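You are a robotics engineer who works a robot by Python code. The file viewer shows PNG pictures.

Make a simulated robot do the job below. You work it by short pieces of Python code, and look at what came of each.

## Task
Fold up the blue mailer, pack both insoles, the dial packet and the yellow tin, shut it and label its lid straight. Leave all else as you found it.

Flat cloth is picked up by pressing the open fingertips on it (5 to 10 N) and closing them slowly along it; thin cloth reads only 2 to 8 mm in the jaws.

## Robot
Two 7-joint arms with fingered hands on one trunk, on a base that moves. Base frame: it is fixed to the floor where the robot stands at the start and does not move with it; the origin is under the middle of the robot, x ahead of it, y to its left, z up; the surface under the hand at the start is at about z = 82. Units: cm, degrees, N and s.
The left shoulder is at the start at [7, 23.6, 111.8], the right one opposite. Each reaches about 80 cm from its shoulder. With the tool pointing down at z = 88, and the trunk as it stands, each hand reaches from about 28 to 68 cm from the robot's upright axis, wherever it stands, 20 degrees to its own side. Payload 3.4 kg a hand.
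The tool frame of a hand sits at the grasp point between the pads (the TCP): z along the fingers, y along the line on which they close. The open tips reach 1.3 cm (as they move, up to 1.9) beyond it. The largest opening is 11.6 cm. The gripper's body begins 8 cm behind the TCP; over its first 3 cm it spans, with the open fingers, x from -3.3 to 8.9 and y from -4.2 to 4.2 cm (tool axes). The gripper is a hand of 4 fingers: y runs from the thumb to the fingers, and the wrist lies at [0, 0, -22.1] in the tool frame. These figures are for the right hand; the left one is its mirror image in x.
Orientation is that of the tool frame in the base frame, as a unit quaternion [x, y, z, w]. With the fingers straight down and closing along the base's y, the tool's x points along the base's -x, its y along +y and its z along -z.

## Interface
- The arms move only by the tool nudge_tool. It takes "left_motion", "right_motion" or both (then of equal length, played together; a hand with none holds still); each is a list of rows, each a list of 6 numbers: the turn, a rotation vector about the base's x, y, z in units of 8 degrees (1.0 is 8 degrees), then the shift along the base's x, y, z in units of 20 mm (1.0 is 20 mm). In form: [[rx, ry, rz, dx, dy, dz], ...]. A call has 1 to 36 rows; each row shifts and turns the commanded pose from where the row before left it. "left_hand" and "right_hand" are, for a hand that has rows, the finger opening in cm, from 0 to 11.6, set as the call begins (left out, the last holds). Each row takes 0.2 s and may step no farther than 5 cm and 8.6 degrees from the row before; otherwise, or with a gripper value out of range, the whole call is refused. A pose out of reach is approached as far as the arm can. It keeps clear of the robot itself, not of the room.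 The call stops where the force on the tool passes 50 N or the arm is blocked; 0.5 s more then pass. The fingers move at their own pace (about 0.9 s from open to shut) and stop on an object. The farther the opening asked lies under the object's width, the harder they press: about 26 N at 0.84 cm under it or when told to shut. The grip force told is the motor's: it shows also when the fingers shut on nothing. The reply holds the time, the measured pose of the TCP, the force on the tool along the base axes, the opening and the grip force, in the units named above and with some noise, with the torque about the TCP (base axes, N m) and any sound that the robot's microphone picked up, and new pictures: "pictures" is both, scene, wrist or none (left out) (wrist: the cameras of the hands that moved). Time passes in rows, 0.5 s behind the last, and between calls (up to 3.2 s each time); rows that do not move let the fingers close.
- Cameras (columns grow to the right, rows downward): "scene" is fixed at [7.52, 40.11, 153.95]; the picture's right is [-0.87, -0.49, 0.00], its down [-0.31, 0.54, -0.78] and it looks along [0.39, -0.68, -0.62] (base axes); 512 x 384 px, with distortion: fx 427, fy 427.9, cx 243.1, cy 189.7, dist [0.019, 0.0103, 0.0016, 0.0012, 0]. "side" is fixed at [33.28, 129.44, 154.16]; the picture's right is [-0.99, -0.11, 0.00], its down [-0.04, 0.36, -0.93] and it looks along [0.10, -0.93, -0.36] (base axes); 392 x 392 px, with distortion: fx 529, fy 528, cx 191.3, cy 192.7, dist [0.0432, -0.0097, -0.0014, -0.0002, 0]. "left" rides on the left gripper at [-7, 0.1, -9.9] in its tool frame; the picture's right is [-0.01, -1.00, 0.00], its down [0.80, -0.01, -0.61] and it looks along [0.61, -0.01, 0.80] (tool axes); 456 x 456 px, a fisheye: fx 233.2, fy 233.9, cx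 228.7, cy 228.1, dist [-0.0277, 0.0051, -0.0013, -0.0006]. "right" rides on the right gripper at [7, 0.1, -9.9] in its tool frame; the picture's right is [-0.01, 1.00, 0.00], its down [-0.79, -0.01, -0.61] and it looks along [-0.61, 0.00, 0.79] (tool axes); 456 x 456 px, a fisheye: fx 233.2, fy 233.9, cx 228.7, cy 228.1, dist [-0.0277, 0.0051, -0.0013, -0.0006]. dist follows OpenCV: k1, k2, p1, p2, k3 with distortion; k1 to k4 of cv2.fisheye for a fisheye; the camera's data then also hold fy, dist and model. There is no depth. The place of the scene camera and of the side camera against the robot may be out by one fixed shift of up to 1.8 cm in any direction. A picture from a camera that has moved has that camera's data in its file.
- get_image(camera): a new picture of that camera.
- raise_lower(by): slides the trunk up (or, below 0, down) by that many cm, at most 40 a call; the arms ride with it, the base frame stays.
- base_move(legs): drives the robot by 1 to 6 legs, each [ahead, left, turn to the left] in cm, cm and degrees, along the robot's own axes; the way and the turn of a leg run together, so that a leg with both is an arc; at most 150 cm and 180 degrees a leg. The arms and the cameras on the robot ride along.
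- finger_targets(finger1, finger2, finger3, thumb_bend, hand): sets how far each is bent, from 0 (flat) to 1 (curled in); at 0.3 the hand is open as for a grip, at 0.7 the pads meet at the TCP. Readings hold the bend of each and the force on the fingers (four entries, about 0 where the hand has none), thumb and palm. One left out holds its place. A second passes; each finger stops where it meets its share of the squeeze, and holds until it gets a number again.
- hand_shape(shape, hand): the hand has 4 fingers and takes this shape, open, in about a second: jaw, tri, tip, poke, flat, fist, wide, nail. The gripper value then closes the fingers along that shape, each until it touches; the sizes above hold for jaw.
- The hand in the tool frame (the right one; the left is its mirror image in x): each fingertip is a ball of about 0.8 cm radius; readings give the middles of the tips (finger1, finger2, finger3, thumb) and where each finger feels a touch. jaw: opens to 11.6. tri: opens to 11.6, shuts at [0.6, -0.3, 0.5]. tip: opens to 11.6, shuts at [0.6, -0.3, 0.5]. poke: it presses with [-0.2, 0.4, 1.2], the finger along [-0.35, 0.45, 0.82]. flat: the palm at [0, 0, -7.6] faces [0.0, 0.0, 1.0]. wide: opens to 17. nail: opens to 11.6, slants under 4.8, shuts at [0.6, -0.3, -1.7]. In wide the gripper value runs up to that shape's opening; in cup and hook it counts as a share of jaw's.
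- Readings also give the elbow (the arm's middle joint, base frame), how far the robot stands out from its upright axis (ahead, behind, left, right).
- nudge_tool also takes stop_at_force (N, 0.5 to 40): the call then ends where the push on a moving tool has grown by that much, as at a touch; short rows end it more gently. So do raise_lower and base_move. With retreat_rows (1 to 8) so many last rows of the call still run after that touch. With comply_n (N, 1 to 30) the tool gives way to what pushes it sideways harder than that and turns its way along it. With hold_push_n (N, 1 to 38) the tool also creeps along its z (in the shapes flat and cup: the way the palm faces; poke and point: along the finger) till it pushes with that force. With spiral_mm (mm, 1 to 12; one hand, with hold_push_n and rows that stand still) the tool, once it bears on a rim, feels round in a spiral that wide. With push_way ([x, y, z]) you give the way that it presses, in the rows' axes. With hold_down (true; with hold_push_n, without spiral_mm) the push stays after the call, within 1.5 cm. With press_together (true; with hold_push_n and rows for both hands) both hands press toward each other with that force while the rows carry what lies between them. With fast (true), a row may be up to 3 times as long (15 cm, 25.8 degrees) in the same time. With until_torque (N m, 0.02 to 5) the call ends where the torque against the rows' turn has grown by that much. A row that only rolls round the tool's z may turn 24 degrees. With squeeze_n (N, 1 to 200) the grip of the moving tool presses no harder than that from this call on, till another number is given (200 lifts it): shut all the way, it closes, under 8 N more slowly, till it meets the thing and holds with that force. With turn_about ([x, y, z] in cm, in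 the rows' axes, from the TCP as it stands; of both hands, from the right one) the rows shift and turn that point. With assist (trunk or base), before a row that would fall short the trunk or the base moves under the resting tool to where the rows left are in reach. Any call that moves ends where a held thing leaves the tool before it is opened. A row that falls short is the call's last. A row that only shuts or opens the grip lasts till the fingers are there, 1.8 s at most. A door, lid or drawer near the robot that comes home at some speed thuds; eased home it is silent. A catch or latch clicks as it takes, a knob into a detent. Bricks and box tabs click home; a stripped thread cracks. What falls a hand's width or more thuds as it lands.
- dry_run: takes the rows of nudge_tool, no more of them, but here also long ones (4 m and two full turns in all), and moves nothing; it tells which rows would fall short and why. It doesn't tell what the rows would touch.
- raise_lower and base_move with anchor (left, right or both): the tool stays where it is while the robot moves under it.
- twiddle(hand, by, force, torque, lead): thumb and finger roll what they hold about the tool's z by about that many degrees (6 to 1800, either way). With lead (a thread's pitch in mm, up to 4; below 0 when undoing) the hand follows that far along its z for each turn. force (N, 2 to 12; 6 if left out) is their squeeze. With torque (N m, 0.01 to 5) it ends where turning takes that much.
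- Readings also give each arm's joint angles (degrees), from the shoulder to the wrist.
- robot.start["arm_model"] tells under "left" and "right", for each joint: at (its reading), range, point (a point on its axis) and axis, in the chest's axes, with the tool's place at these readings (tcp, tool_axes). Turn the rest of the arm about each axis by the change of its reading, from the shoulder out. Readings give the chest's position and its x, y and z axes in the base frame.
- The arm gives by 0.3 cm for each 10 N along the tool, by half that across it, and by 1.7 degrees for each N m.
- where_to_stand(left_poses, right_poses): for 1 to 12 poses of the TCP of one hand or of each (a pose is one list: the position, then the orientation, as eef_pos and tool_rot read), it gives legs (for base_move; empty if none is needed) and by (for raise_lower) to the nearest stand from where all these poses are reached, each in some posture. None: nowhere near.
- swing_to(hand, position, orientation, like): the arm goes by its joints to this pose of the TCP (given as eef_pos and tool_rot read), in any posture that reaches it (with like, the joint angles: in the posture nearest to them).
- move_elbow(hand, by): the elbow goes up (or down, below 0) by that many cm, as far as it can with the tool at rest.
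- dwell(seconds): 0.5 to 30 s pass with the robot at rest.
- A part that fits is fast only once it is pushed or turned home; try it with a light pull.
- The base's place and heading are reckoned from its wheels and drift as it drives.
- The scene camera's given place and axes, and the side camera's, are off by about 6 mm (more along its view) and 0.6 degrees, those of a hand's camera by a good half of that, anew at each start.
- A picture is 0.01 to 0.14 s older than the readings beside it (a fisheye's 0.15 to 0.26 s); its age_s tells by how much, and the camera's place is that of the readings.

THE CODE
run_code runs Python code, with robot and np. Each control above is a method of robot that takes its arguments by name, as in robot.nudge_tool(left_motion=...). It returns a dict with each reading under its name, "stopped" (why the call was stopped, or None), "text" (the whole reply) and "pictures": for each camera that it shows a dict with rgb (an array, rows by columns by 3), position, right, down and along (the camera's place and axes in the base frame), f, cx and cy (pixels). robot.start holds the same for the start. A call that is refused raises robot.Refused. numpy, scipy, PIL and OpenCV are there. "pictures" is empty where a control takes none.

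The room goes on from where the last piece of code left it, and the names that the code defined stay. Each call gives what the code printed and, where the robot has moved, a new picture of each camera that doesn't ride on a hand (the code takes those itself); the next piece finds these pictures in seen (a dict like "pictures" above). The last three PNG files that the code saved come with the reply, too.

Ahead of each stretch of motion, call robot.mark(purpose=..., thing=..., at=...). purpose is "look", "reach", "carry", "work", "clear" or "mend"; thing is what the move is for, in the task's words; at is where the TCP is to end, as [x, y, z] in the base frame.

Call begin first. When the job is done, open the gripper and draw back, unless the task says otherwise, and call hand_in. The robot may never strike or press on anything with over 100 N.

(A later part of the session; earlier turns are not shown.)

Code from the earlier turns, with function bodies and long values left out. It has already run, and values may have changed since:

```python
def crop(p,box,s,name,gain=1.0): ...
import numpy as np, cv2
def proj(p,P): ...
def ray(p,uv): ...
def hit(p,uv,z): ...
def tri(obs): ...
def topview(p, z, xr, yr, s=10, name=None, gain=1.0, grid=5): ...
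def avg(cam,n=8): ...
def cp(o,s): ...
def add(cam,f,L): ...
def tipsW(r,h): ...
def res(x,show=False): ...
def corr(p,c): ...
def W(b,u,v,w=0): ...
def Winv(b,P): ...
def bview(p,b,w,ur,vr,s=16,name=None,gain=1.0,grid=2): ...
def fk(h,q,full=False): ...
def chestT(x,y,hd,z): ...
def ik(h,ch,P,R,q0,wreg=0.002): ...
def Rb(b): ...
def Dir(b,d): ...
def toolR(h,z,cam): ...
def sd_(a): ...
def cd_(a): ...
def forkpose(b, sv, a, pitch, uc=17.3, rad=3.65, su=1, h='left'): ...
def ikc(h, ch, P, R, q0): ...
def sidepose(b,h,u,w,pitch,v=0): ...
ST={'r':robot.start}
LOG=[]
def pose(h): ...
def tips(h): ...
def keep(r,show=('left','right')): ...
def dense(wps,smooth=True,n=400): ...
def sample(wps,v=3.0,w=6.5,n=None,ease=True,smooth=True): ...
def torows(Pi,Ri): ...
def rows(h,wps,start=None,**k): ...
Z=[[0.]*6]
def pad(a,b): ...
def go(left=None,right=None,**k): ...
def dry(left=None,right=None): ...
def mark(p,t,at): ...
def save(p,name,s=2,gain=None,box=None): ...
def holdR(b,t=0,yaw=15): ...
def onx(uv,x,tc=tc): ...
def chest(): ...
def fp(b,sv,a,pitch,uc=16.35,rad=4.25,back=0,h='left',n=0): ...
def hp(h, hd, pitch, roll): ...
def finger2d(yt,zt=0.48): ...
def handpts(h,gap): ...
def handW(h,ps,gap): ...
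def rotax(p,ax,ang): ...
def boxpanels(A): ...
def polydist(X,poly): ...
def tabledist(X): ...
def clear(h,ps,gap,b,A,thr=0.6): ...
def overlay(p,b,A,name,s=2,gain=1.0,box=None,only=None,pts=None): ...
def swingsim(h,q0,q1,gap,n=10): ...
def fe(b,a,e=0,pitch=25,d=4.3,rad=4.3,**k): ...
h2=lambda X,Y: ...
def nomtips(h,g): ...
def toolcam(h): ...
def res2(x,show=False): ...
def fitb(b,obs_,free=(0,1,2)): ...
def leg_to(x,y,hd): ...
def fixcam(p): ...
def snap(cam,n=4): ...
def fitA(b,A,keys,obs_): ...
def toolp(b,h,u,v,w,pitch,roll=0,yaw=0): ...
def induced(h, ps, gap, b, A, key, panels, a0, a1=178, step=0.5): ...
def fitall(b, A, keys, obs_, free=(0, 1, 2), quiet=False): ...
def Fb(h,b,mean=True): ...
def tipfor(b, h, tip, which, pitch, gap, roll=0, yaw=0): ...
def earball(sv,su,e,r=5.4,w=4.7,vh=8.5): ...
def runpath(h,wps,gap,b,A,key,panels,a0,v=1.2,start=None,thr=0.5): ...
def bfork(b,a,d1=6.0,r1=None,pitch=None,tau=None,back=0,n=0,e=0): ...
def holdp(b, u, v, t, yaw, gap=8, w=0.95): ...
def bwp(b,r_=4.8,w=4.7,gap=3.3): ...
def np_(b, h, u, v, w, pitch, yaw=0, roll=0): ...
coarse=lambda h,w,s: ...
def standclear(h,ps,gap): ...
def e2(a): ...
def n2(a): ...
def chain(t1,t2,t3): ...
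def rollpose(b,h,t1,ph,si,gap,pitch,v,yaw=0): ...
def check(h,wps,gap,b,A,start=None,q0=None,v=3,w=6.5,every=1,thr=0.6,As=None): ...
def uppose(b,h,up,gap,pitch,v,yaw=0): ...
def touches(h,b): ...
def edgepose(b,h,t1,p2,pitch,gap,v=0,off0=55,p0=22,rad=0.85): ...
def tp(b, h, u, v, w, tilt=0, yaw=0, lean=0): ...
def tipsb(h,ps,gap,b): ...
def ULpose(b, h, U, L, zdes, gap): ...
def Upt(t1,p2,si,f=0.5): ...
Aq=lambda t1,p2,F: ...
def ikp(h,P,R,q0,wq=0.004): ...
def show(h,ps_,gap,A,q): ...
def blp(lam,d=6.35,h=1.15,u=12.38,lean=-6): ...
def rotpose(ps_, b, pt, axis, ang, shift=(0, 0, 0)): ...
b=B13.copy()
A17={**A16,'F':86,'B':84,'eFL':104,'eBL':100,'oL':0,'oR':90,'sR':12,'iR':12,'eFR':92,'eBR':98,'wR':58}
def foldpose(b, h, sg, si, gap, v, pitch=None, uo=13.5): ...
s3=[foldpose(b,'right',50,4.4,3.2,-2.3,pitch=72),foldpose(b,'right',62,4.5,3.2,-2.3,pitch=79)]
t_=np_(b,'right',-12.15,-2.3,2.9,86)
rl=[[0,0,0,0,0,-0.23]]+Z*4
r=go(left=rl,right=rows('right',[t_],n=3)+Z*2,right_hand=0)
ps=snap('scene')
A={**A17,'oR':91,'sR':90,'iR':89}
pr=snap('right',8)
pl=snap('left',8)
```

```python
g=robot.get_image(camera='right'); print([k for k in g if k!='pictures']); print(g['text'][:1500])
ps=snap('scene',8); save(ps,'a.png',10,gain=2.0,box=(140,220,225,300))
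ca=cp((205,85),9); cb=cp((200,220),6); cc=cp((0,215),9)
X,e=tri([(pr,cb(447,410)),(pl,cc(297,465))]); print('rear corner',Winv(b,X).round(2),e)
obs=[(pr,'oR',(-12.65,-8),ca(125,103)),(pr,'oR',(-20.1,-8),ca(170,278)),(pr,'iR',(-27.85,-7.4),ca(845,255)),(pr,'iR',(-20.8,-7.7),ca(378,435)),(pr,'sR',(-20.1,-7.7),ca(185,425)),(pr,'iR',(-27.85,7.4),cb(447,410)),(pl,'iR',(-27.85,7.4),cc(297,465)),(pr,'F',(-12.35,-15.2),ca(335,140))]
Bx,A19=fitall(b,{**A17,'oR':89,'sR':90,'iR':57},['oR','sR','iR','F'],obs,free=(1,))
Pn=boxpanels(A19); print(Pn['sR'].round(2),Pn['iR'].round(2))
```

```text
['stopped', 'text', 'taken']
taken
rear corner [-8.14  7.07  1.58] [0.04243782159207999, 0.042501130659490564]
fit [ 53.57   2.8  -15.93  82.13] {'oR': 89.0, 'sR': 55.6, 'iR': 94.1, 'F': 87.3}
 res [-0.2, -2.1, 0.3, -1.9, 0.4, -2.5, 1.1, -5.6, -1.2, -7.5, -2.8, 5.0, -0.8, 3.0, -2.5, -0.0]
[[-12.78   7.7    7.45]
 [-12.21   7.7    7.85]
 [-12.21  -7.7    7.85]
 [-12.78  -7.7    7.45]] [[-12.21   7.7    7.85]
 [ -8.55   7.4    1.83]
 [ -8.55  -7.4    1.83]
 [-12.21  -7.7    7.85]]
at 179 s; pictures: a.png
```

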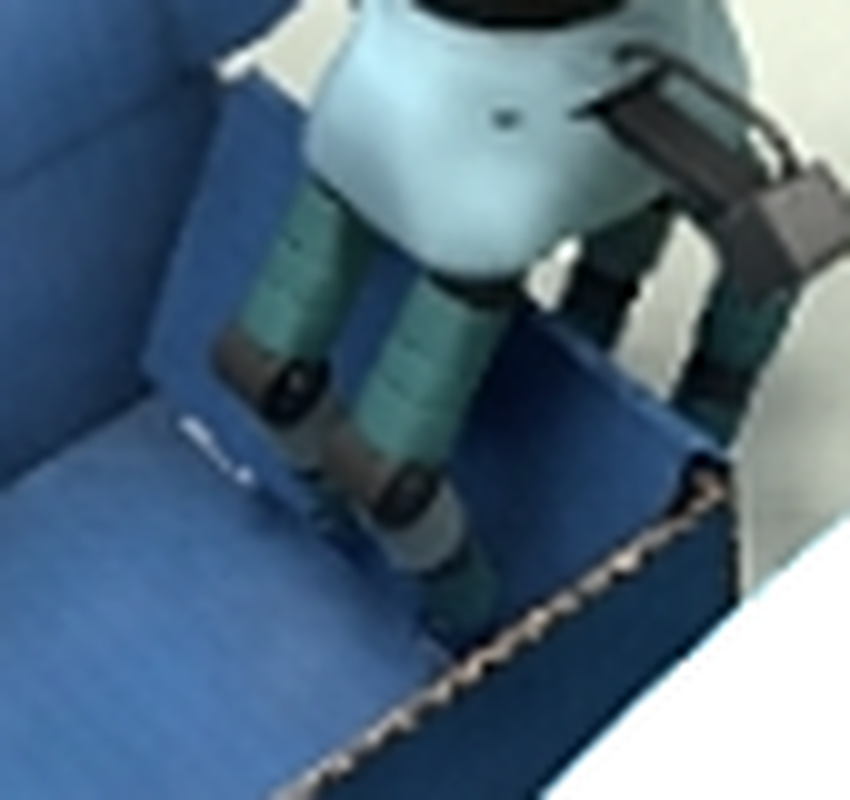

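```python
r=keep(robot.dwell(seconds=0.5))
print(r['right_bend'],r['right_fingertips'],touches('right',b),Fb('right',b),Winv(b,tips('right')).round(2))
print([ (l['clock'],l['right_finger_gap'],l['right_grasp_force']) for l in LOG][:60])
pr2=snap('right',4); save(pr2,'a.png',2,gain=2.4)
```

```text
t 181.7 stopped: None
  | stops so far: 1
  left P [56.59, 13.67, 84.27] F [2.0, -0.6, 14.3] T [-0.19, 0.54, 0.03] gap 0.08 grip 24.6 ff [27.0, 6.4, 6.7, 0.0, 9.5, 0.1] q [67.7, 55.5, -78.8, 127.6, 62.1, -89.4, -13.7]
    left_mean force [1.79, -0.31, 14.01]
    left_touch [[-2.07, 1.37, 1.15], [1.78, 0.52, 0.5], [1.93, 0.2, 0.13], [-2.1, 0.46, -0.04]]
  right P [48.12, -8.24, 85.75] F [4.0, 4.4, 7.0] T [0.22, -0.09, -0.06] gap 4.38 grip 4.7 ff [4.6, 4.2, 0.1, 0.1, 0.0, 0.1] q [58.5, 27.9, -62.7, 107.9, -111.9, 103.6, 154.1]
    right_mean force [4.04, 5.17, 7.19]
    right_touch [[1.87, 2.93, 0.69], [-1.91, 2.9, 0.83], None, None]
[0.52, 0.52, 0.59, 0.56] [[1.94, 3.42, 0.42], [-1.88, 3.42, 0.34], [-1.86, -2.45, 0.25], [1.89, -2.73, 0.44]] [(0, [-9.01, -4.12, 3.16], [-0.47, 0.07, -0.31]), (1, [-9.01, -0.34, 3.02], [-0.48, 0.03, -0.53])] [6.08 2.47 7.19] [[ -8.54  -4.2    3.47]
 [ -8.53  -0.38   3.55]
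 [-14.39  -0.38   3.18]
 [-14.67  -4.13   2.96]]
[(2.8, 7.93, 0.1), (4.5, 7.88, 0.1), (8.3, 8.05, 0.1), (12.2, 8.01, 0.1), (15.0, 8.01, 0.0), (16.7, 8.01, 0.1), (18.5, 8.01, 0.1), (21.1, 8.01, 0.0), (23.9, 8.01, 0.1), (28.1, 8.01, 0.1), (29.5, 8.06, 0.0), (34.8, 7.92, 0.0), (36.8, 8.15, 0.0), (40.3, 7.8, 0.1), (41.7, 8.01, 0.0), (44.3, 7.97, 0.0), (47.1, 8.14, 0.0), (48.6, 7.8, 0.1), (50.1, 7.9, 0.1), (52.4, 7.97, 0.0), (54.7, 7.89, 0.0), (59.5, 7.98, 0.1), (61.5, 8.02, 0.1), (62.5, 7.96, 0.1), (65.8, 7.56, 0.2), (68.6, 7.95, 0.1), (70.3, 7.9, 0.0), (75.9, 7.93, 0.0), (79.5, 8.12, 0.1), (87.5, 7.93, 0.0), (89.7, 8.0, 0.0), (92.1, 8.06, 0.1), (93.9, 7.87, 0.1), (99.0, 7.96, 0.0), (100.6, 7.9, 0.1), (105.1, 0.3, 0.0), (107.2, 0.3, 0.1), (112.5, 0.26, 0.1), (116.5, 0.24, 0.1), (120.2, 0.2, 0.0), (124.2, 0.2, 0.1), (127.2, 0.18, 0.0), (134.0, 6.56, 0.1), (135.8, 8.54, 0.1), (138.8, 8.47, 0.0), (141.1, 8.56, 0.0), (141.9, 8.51, 0.1), (143.4, 8.48, 0.2), (146.6, 8.54, 0.2), (147.7, 8.54, 0.0), (151.5, 8.6, 0.1), (153.2, 8.55, 0.0), (155.0, 8.62, 0.0), (156.2, 8.5, 0.0), (157.7, 8.5, 0.0), (158.6, 8.57, 0.1), (159.6, 8.6, 0.1), (160.8, 8.51, 0.1), (162.4, 8.56, 0.1), (163.4, 8.6, 0.0)]
at 182 s; pictures: scene, side, a.png
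```

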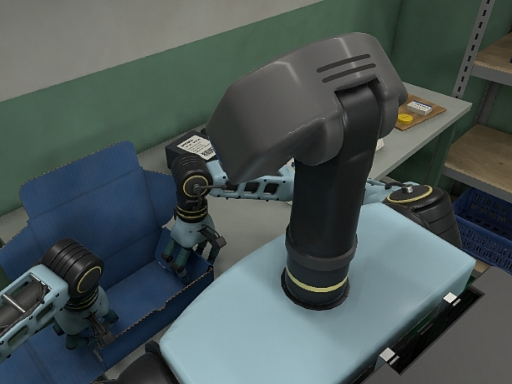

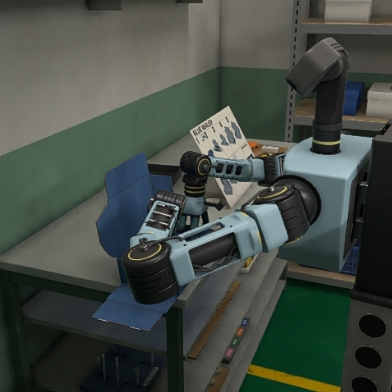

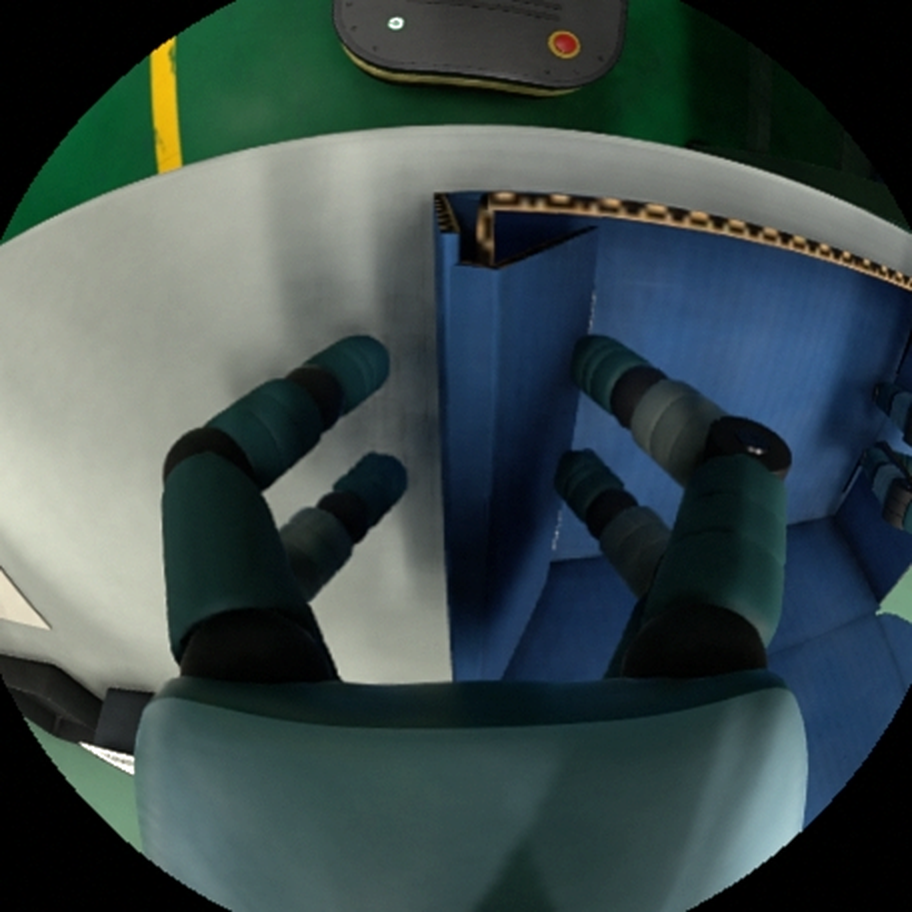

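```python
pr=snap('right',10); pl=snap('left',10)
I=save(pr,'a.png',16,gain=3.0,box=(212,90,268,146))
print(Winv(b,pr['position']).round(2))
for t2 in (90,75,60):
    Pn=boxpanels({**A17,'oR':89,'sR':t2,'iR':147-t2}); uv=proj(pr,W(b,*np.array([Pn['sR'][3],Pn['sR'][2],Pn['iR'][2]]).T)); print(t2,((uv+.5-[212,90])*16).round(0).tolist())
I=save(pl,'b.png',20,gain=2.8,box=(0,290,40,330))
```

```text
[-13.03  -9.04  13.61]
90 [[135.0, 586.0], [558.0, 581.0], [1459.0, 345.0]]
75 [[135.0, 586.0], [558.0, 604.0], [1472.0, 354.0]]
60 [[135.0, 586.0], [528.0, 627.0], [1470.0, 360.0]]
at 185 s; pictures: a.png, b.png
```

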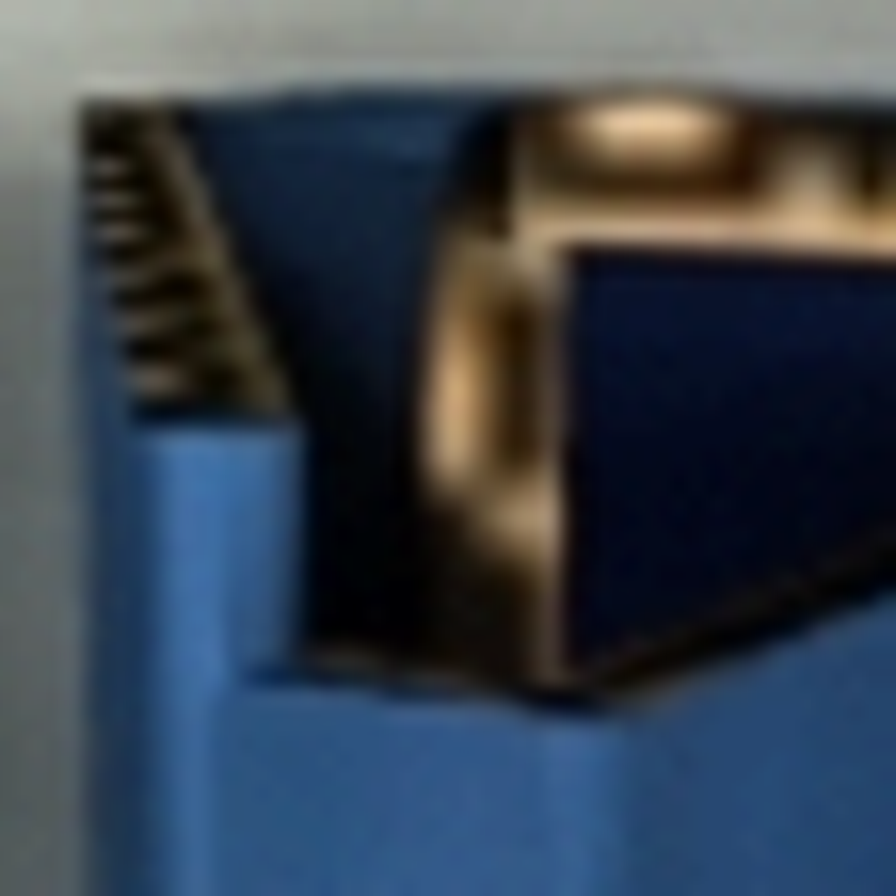

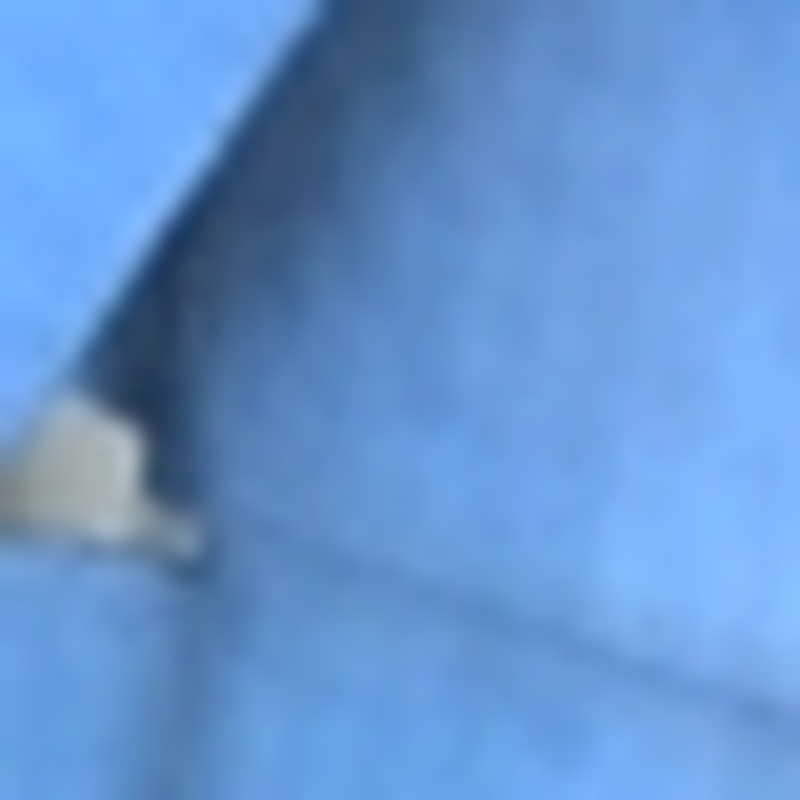

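```python
overlay(pl,b,{**A17,'oR':89,'sR':63,'iR':84},'a.png',2,gain=1.8,only=['eBL','eFL','B','F','base','iR']); save(pl,'b.png',6,gain=2.0,box=(170,240,290,370)); pd_=snap('side',8); overlay(pd_,b,{**A17,'oR':89,'sR':63,'iR':84},'c.png',6,gain=1.6,box=(80,140,240,330),only=['B','lid','flap','wL','F','base'])
```

```text
at 187 s; pictures: a.png, b.png, c.png
```

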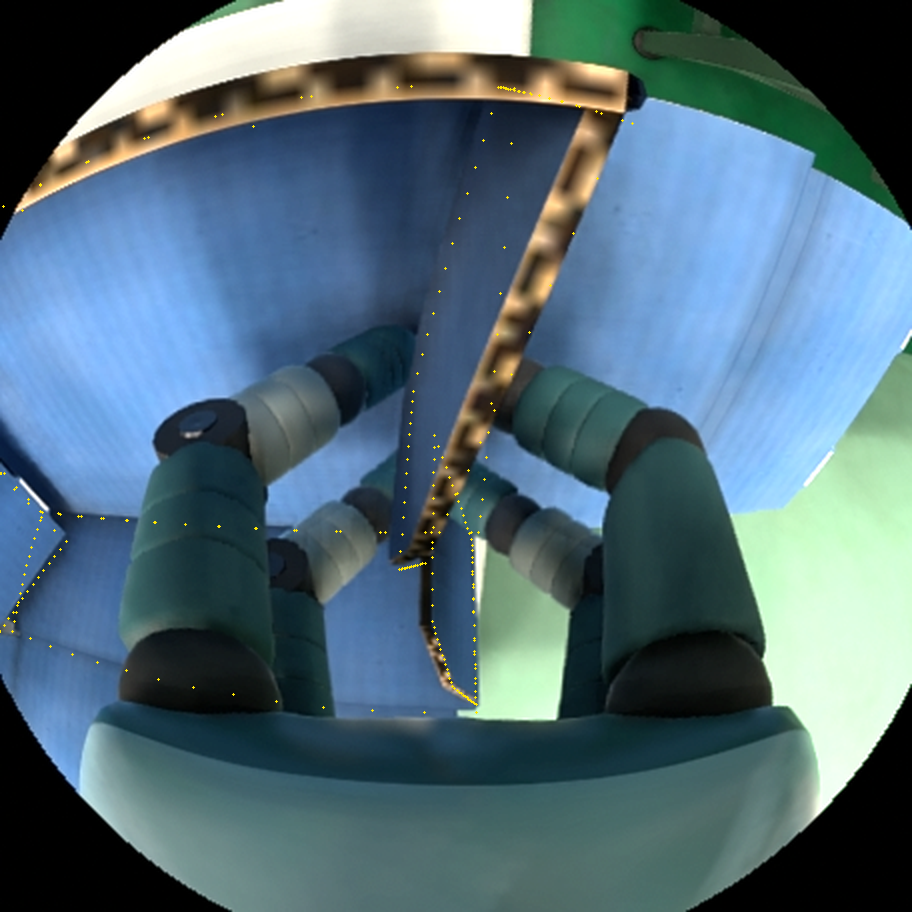

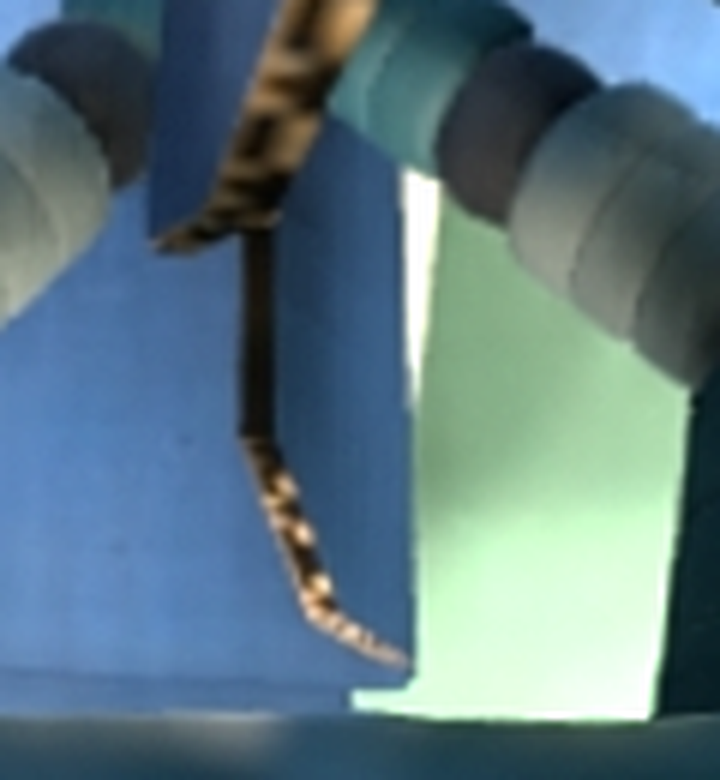

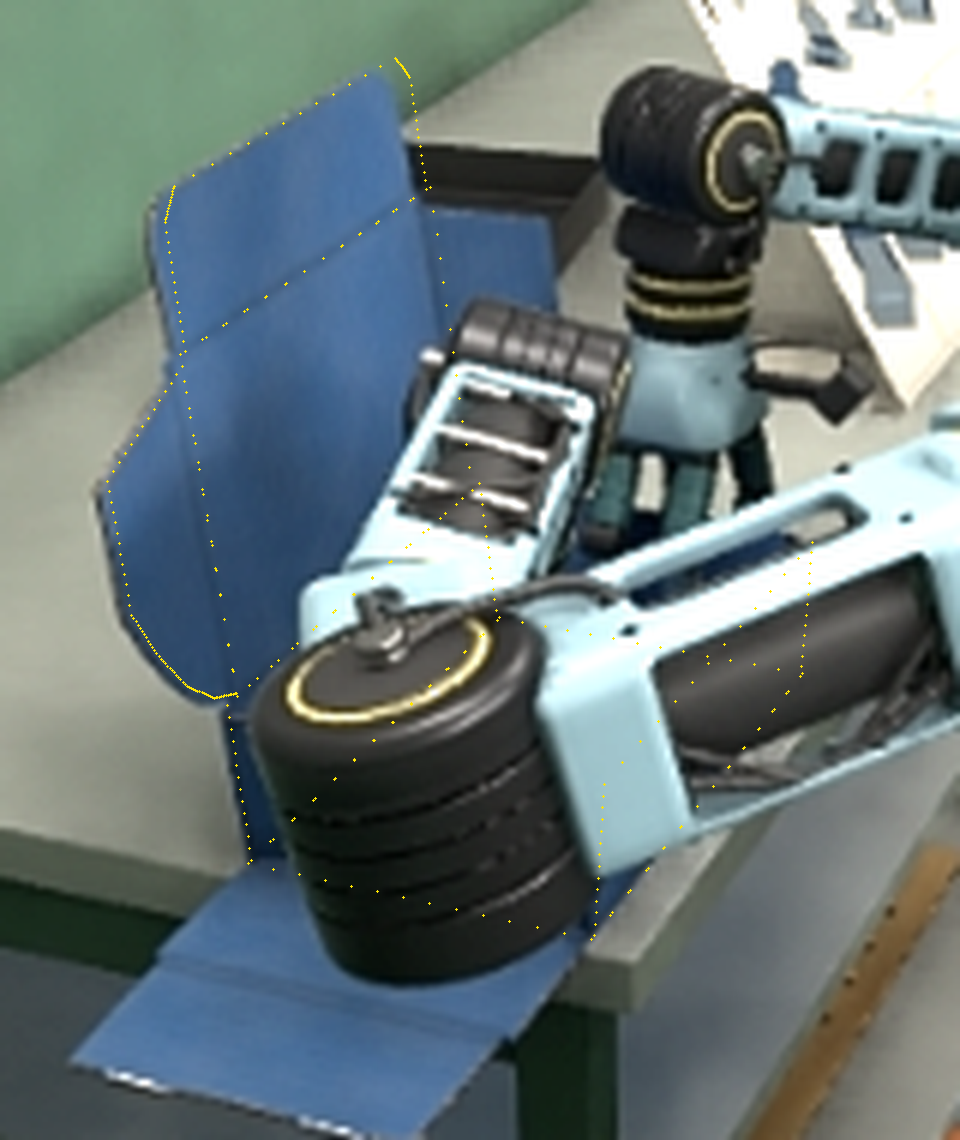

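```python
P,R=pose('right'); tR=np_(b,'right',-10.95,-2.3,3.6,83)
print(Winv(b,P).round(2),Winv(b,tR[0]).round(2))
# the commanded pose lies beyond the measured one by the load: plan from the last command
rr_=rows('right',[tR],start=t_,n=2)+Z*3
L0=pose('left'); T=Winv(b,tips('left')); p1=rotpose(L0,b,T[0],(1,0,0),9.5,(0,0,-0.15))
print(Winv(b,p1[0]+np.array(ST['r']['left_fingertips'])@p1[1].T).round(2),T.round(2))
mark('work','blue mailer back wall',p1[0])
r=go(left=Z*2+rows('left',[p1],n=3),right=rr_,right_hand=4.0)
print(touches('left',b),touches('right',b),Fb('right',b),Winv(b,tips('right')).round(2),Winv(b,tips('left')).round(2))
pr=snap('right'); pl=snap('left'); pd_=snap('side')
A={**A17,'oR':90,'sR':80,'iR':60,'B':88}
overlay(pl,b,A,'a.png',2,gain=1.8,only=['eBL','eFL','B','F','base','iR']); save(pr,'b.png',2,gain=2.4); overlay(pd_,b,A,'c.png',5,gain=1.6,box=(80,140,240,330),only=['B','lid','flap','wL','F','base'])
```

```text
[-11.98  -2.25   3.62] [-11.01  -2.3    4.08]
[[ 9.88 -1.92  1.15]
 [10.3   1.93  1.27]
 [11.82  1.83  1.87]
 [11.44 -1.91  1.68]] [[ 9.88 -1.92  1.3 ]
 [10.3   1.85  2.06]
 [11.82  1.66  2.63]
 [11.44 -2.    1.82]]
t 189.5 stopped: None
  | left joints allow a turn about the tool's z of: [150.0, -200.0]
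  | right joints allow a turn about the tool's z of: [20.0, -330.0]
  | stops so far: 1
  left P [56.6, 13.88, 83.86] F [-2.9, 1.0, 15.8] T [-0.27, 0.14, 0.0] gap 0.08 grip 23.5 ff [20.1, 9.1, 9.9, 0.0, 8.8, 0.0] q [68.3, 52.5, -77.2, 119.6, 71.6, -91.9, -19.2]
    left_touch [[-2.04, 1.27, 0.96], [1.74, 0.68, 0.52], [1.99, 0.36, -0.1], [-2.13, 0.56, -0.09]]
  right P [48.18, -7.42, 86.26] F [0.5, 0.7, 0.5] T [0.02, 0.0, 0.0] gap 4.09 grip 0.1 ff [0.9, 0.8, 0.1, 0.1, 0.0, 0.0] q [58.2, 27.3, -61.6, 107.6, -110.9, 102.6, 154.3]
    right_touch [[1.95, 2.3, 0.82], [-1.9, 2.28, 0.79], None, None]
[(0, [10.38, -2.12, 0.58], [0.19, -0.09, -0.46]), (1, [10.95, 1.62, 1.34], [0.44, -0.15, 0.01]), (2, [11.26, 1.81, 1.98], [-0.64, 0.11, 0.02]), (3, [11.06, -2.29, 1.63], [-0.58, -0.22, -0.08])] [(0, [-8.79, -4.37, 3.61], [-0.52, -0.05, -0.51]), (1, [-8.81, -0.52, 3.62], [-0.52, -0.01, -0.39])] [0.81 0.29 0.5 ] [[ -8.27  -4.31   4.11]
 [ -8.29  -0.51   4.  ]
 [-13.86  -0.49   3.24]
 [-13.89  -4.3    3.25]] [[10.19 -2.02  1.03]
 [10.51  1.77  1.33]
 [11.9   1.71  1.97]
 [11.64 -2.08  1.71]]
at 190 s; pictures: scene, side, a.png, b.png, c.png
```

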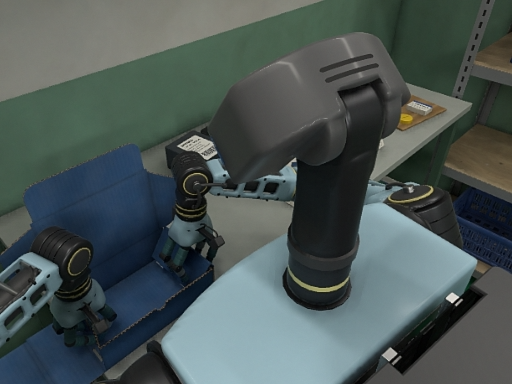

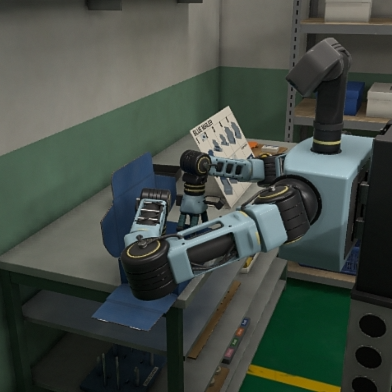

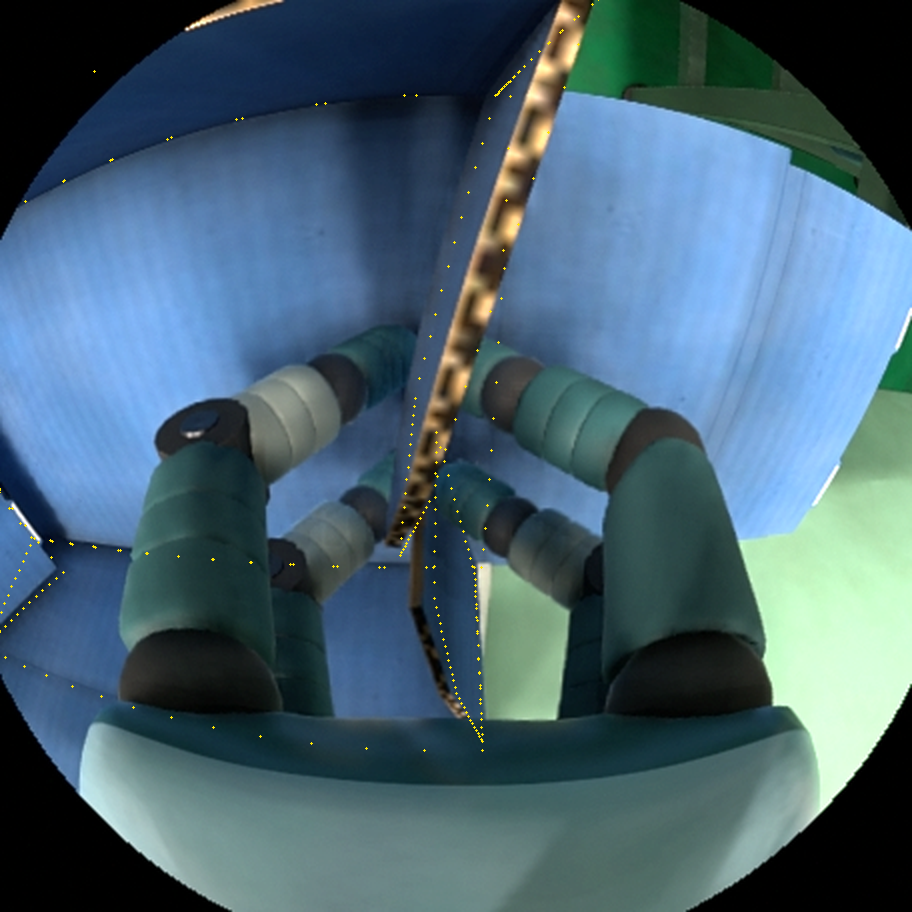

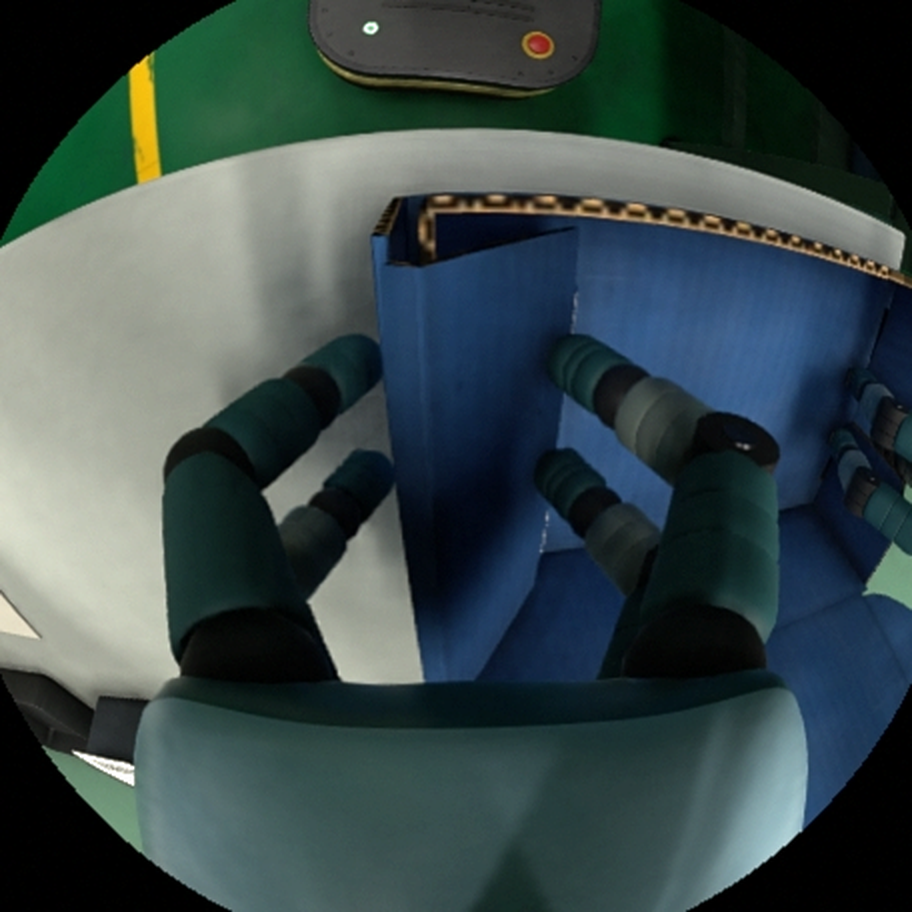

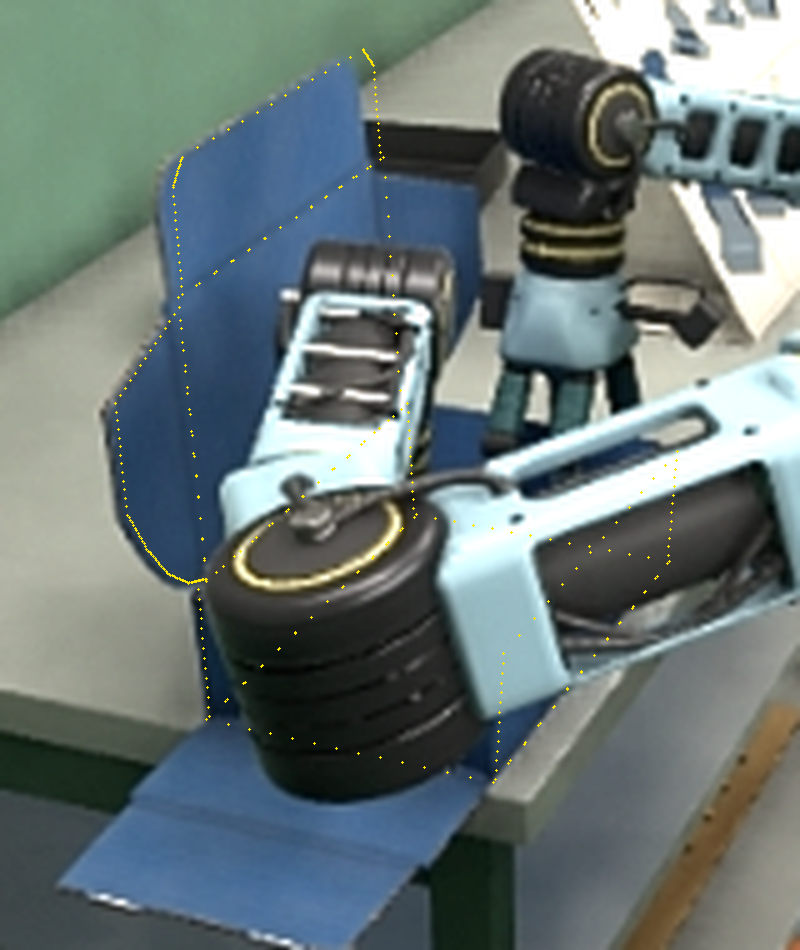

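```python
t2_=np_(b,'right',-11.2,-2.3,3.3,85)
mark('work','blue mailer right side wall',t2_[0])
r=go(right=rows('right',[t2_],n=2)+Z*2,right_hand=2.4,squeeze_n=10)
print(r['right_fingertips'],touches('right',b),Fb('right',b),Winv(b,tips('right')).round(2))
pr=snap('right'); pl=snap('left')
save(pr,'b.png',2,gain=2.4); save(pl,'a.png',4,gain=2.2,box=(0,180,160,380))
```

```text
t 191.0 stopped: None
  | right joints allow a turn about the tool's z of: [20.0, -330.0]
  | stops so far: 1
  left P [56.56, 13.55, 83.86] F [-1.4, 4.3, 15.5] T [-0.23, 0.18, -0.07] gap 0.05 grip 25.1 ff [21.4, 9.2, 10.2, 0.0, 10.5, 0.0] q [68.3, 52.6, -77.2, 119.6, 71.5, -91.9, -19.3]
    left_mean force [-2.53, 2.73, 16.07]
    left_touch [[-2.12, 1.24, 0.98], [1.7, 0.55, 0.48], [2.01, 0.29, -0.06], [-2.14, 0.36, -0.06]]
  right P [48.21, -7.82, 85.82] F [-3.1, -8.5, -0.6] T [-0.03, 0.03, 0.04] gap 2.28 grip 6.0 ff [0.9, 1.3, 5.8, 0.0, 5.6, 0.0] q [58.8, 26.6, -62.9, 107.0, -112.2, 103.6, 154.7]
    right_mean force [-1.74, -3.8, -0.01]
    right_touch [[1.96, 0.77, 0.32], [-1.88, 0.76, 0.3], [-1.88, -1.0, 0.38], [1.89, -0.96, 0.36]]
[[1.87, 1.56, 0.2], [-1.93, 1.47, 0.18], [-1.92, -1.49, 0.32], [1.91, -1.68, 0.3]] [(0, [-10.75, -4.23, 3.43], [-0.78, -0.09, -0.19]), (1, [-10.77, -0.39, 3.46], [-0.7, -0.05, -0.18]), (2, [-12.52, -0.4, 3.23], [0.49, -0.04, -0.02]), (3, [-12.47, -4.17, 3.24], [0.72, 0.02, 0.0])] [-4.13 -0.63 -0.01] [[ -9.97  -4.14   3.62]
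 [-10.07  -0.34   3.64]
 [-13.01  -0.36   3.24]
 [-13.19  -4.19   3.24]]
at 191 s; pictures: scene, side, b.png, a.png
```

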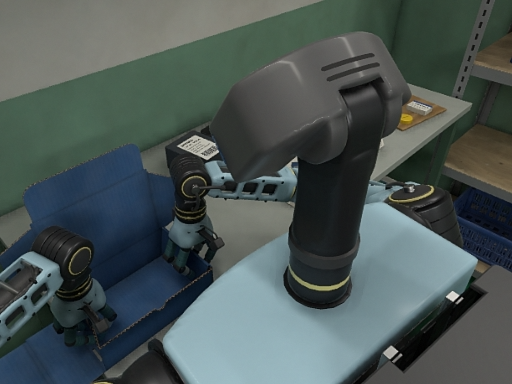

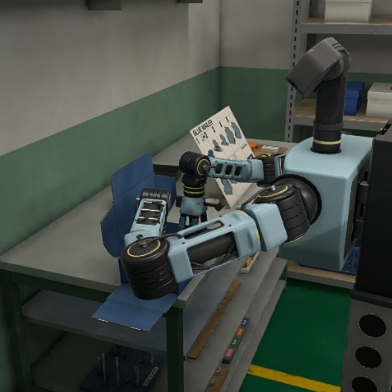

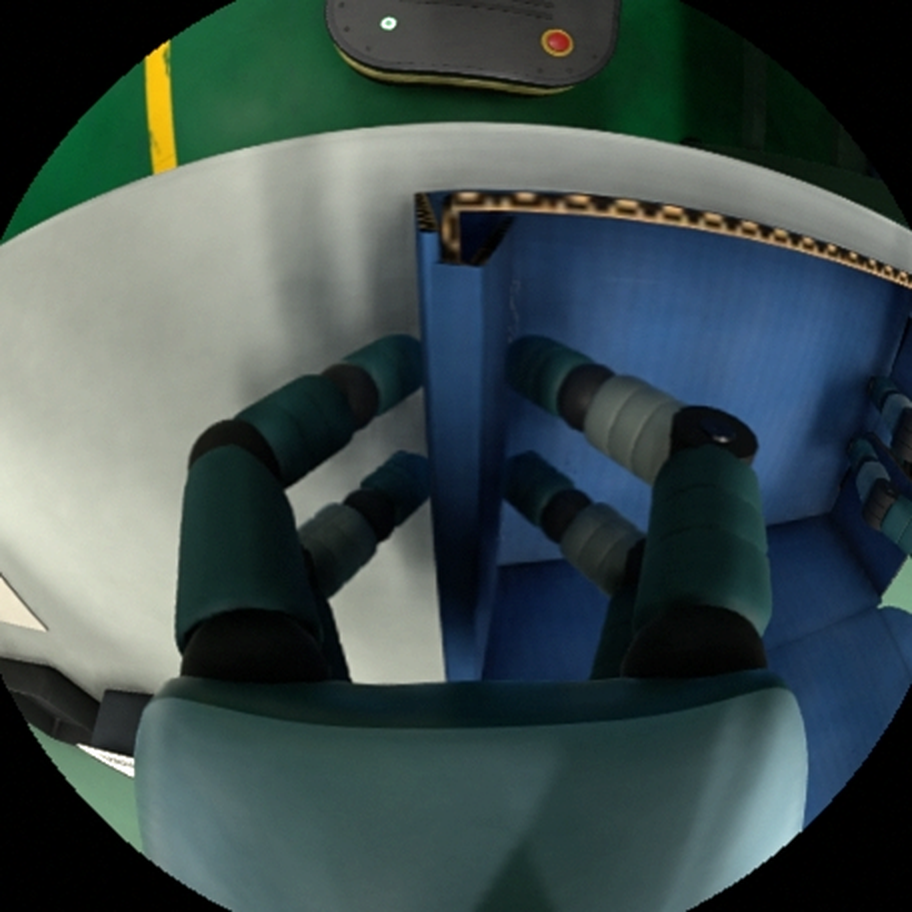

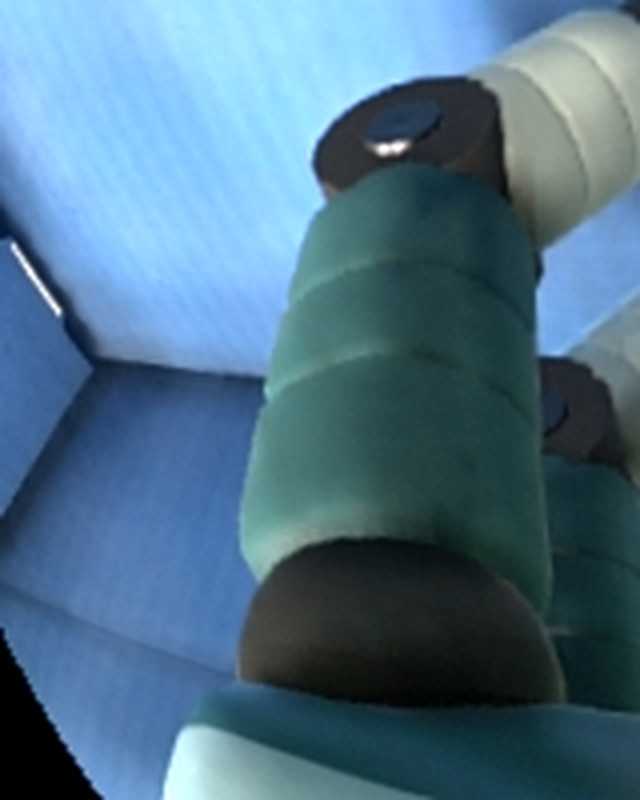

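```python
t3_=np_(b,'right',-12.0,-2.3,2.9,87)
mark('work','blue mailer right side wall',t3_[0])
r=go(right=rows('right',[t3_],start=t2_,n=2)+Z*3,right_hand=0,squeeze_n=200)
print(r['right_fingertips'],touches('right',b),Fb('right',b),Winv(b,tips('right')).round(2))
pr=snap('right'); pl=snap('left'); ps=snap('scene')
save(pr,'b.png',2,gain=2.4); save(pl,'a.png',4,gain=2.2,box=(0,180,160,380)); save(ps,'c.png',8,gain=2.0,box=(130,210,240,310))
```

```text
t 192.7 stopped: None
  | right joints allow a turn about the tool's z of: [20.0, -330.0]
  | stops so far: 1
  left P [56.58, 13.78, 83.81] F [0.0, 1.1, 16.2] T [-0.26, 0.19, -0.02] gap 0.05 grip 26.0 ff [22.0, 9.5, 10.3, 0.1, 9.5, 0.0] q [68.3, 52.6, -77.1, 119.5, 71.6, -91.9, -19.4]
    left_mean force [0.07, 1.72, 16.68]
    left_touch [[-2.18, 1.13, 1.0], [1.77, 0.58, 0.49], [1.97, 0.25, -0.01], [-2.08, 0.41, -0.15]]
  right P [48.06, -8.34, 85.47] F [-2.2, -1.9, 0.3] T [-0.02, -0.05, -0.01] gap 1.57 grip 24.7 ff [15.1, 15.0, 17.5, 0.1, 15.7, 0.0] q [59.2, 26.8, -63.9, 107.0, -112.9, 104.4, 154.5]
    right_mean force [-2.2, -2.76, 1.22]
    right_touch [[1.96, 0.63, 0.07], [-1.8, 0.61, 0.02], [-1.89, -0.26, 0.19], [1.9, -0.44, 0.3]]
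[[1.9, 1.01, 0.05], [-1.91, 1.06, 0.22], [-1.9, -0.82, 0.15], [1.86, -0.93, 0.13]] [(0, [-11.46, -4.24, 3.29], [-0.38, -0.06, -0.04]), (1, [-11.47, -0.48, 3.36], [-0.46, -0.11, 0.17]), (2, [-12.33, -0.38, 3.15], [0.56, -0.01, -0.01]), (3, [-12.52, -4.17, 3.0], [0.5, -0.04, -0.14])] [-3.26 -1.36  1.22] [[-11.08  -4.18   3.33]
 [-11.01  -0.37   3.19]
 [-12.89  -0.37   3.16]
 [-13.02  -4.13   3.15]]
at 193 s; pictures: scene, side, b.png, a.png, c.png
```

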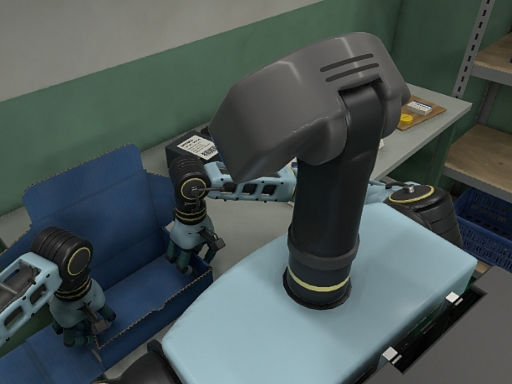

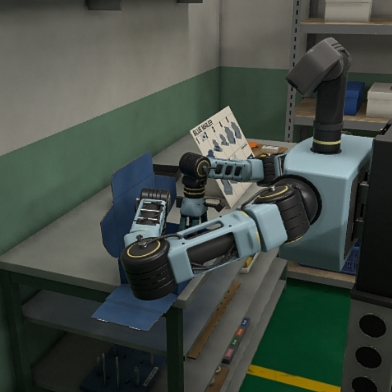

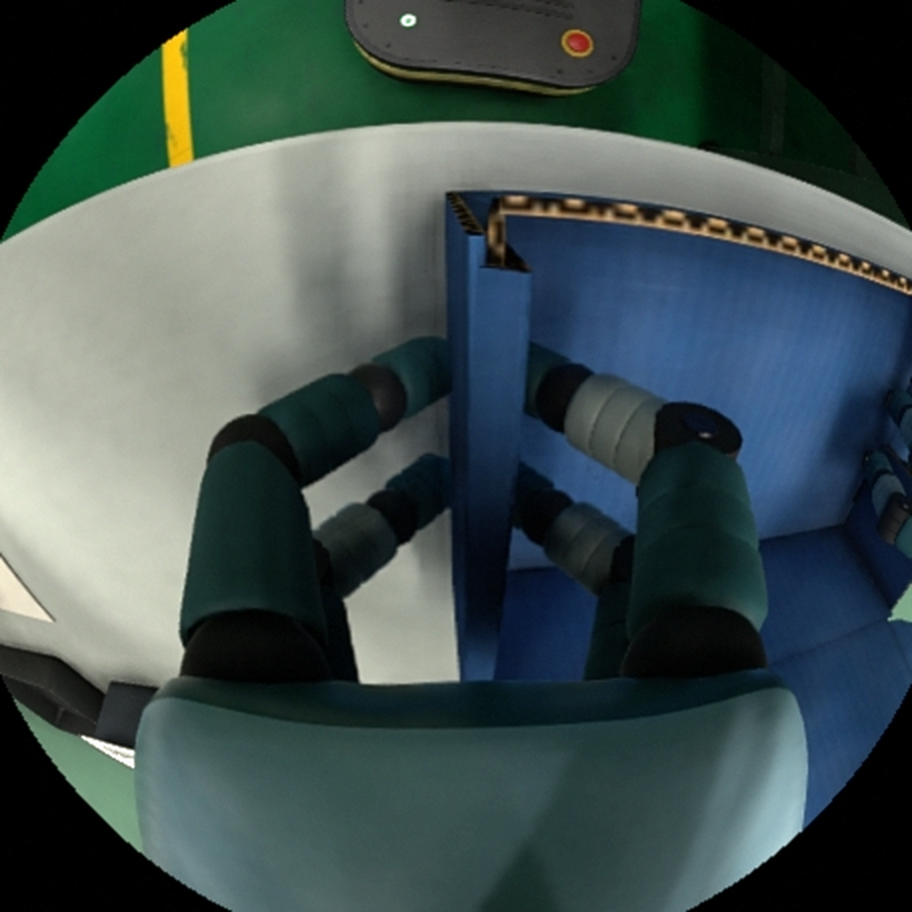

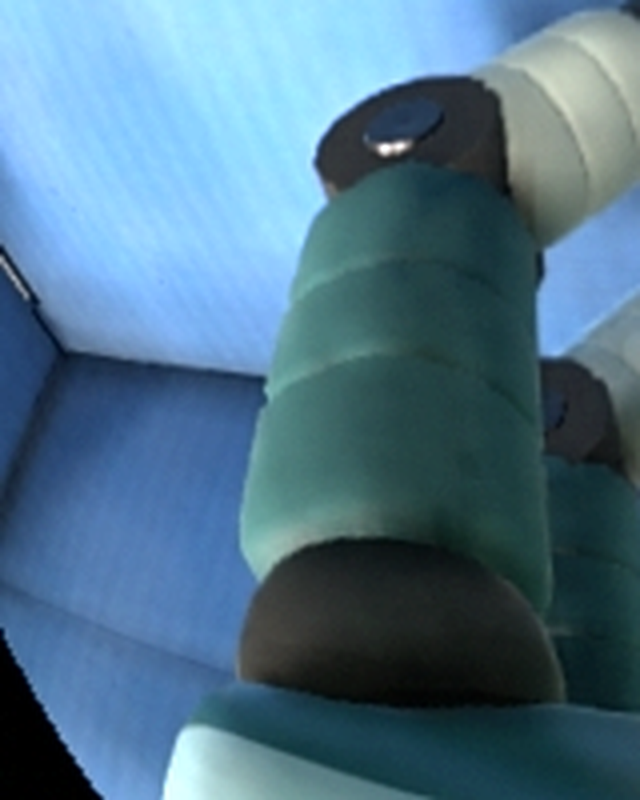

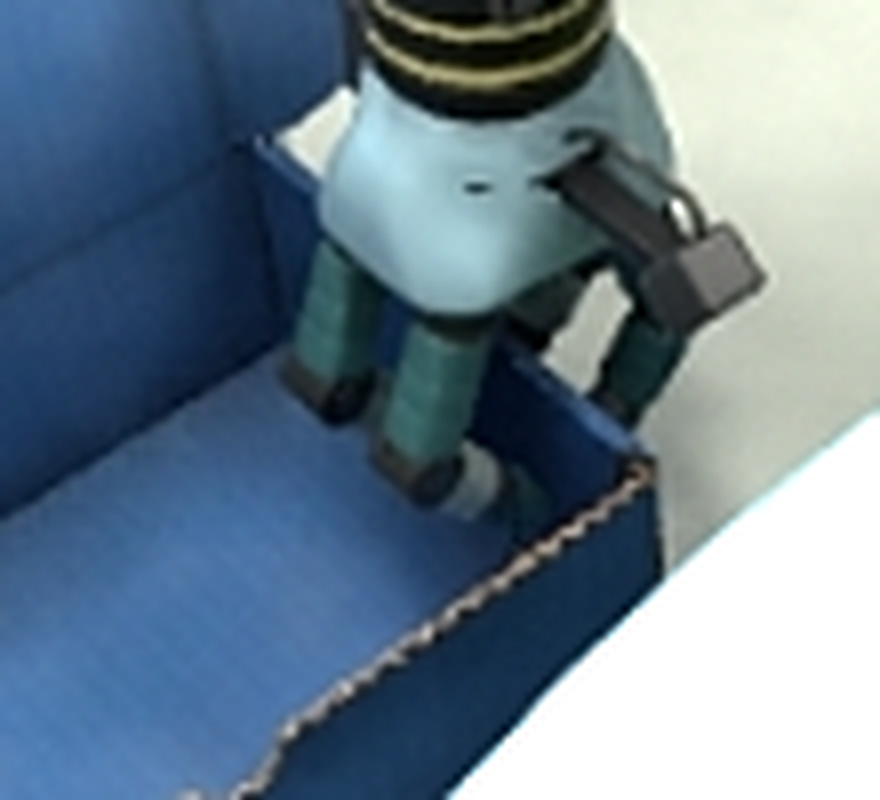

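```python
pl=snap('left',10); pr=snap('right',10); ps=snap('scene',10)
save(pl,'a.png',20,gain=2.6,box=(0,230,36,280)); save(pr,'b.png',16,gain=3.0,box=(216,90,272,146))
Bx,Ax=fitall(b,{**A17,'oR':91,'sR':90,'iR':89,'B':87,'F':85},['oR'],[(pr,'oR',(-12.65,-8),h2(449,192)),(pr,'oR',(-20.1,-8),h2(478,234)),(pl,'base',(-12.0,8),cp((0,180),4)(62,351)),(pl,'oL',(20.1,-8),h2(791,149))],free=(0,1,2))
overlay(pl,b,{**A17,'oR':91,'sR':90,'iR':89,'B':87},'c.png',12,gain=2.6,only=['iR','base'],box=(0,220,70,310),pts=[W(b,-12.07,v,w) for v in (2.6,5.8) for w in (0.1,)])
```

```text
fit [ 53.53   2.92 -15.4   82.13] {'oR': 92.3}
 res [-3.5, -1.1, -0.0, -0.0, 3.4, 2.3, 1.8, 0.4]
at 193 s; pictures: a.png, b.png, c.png
```

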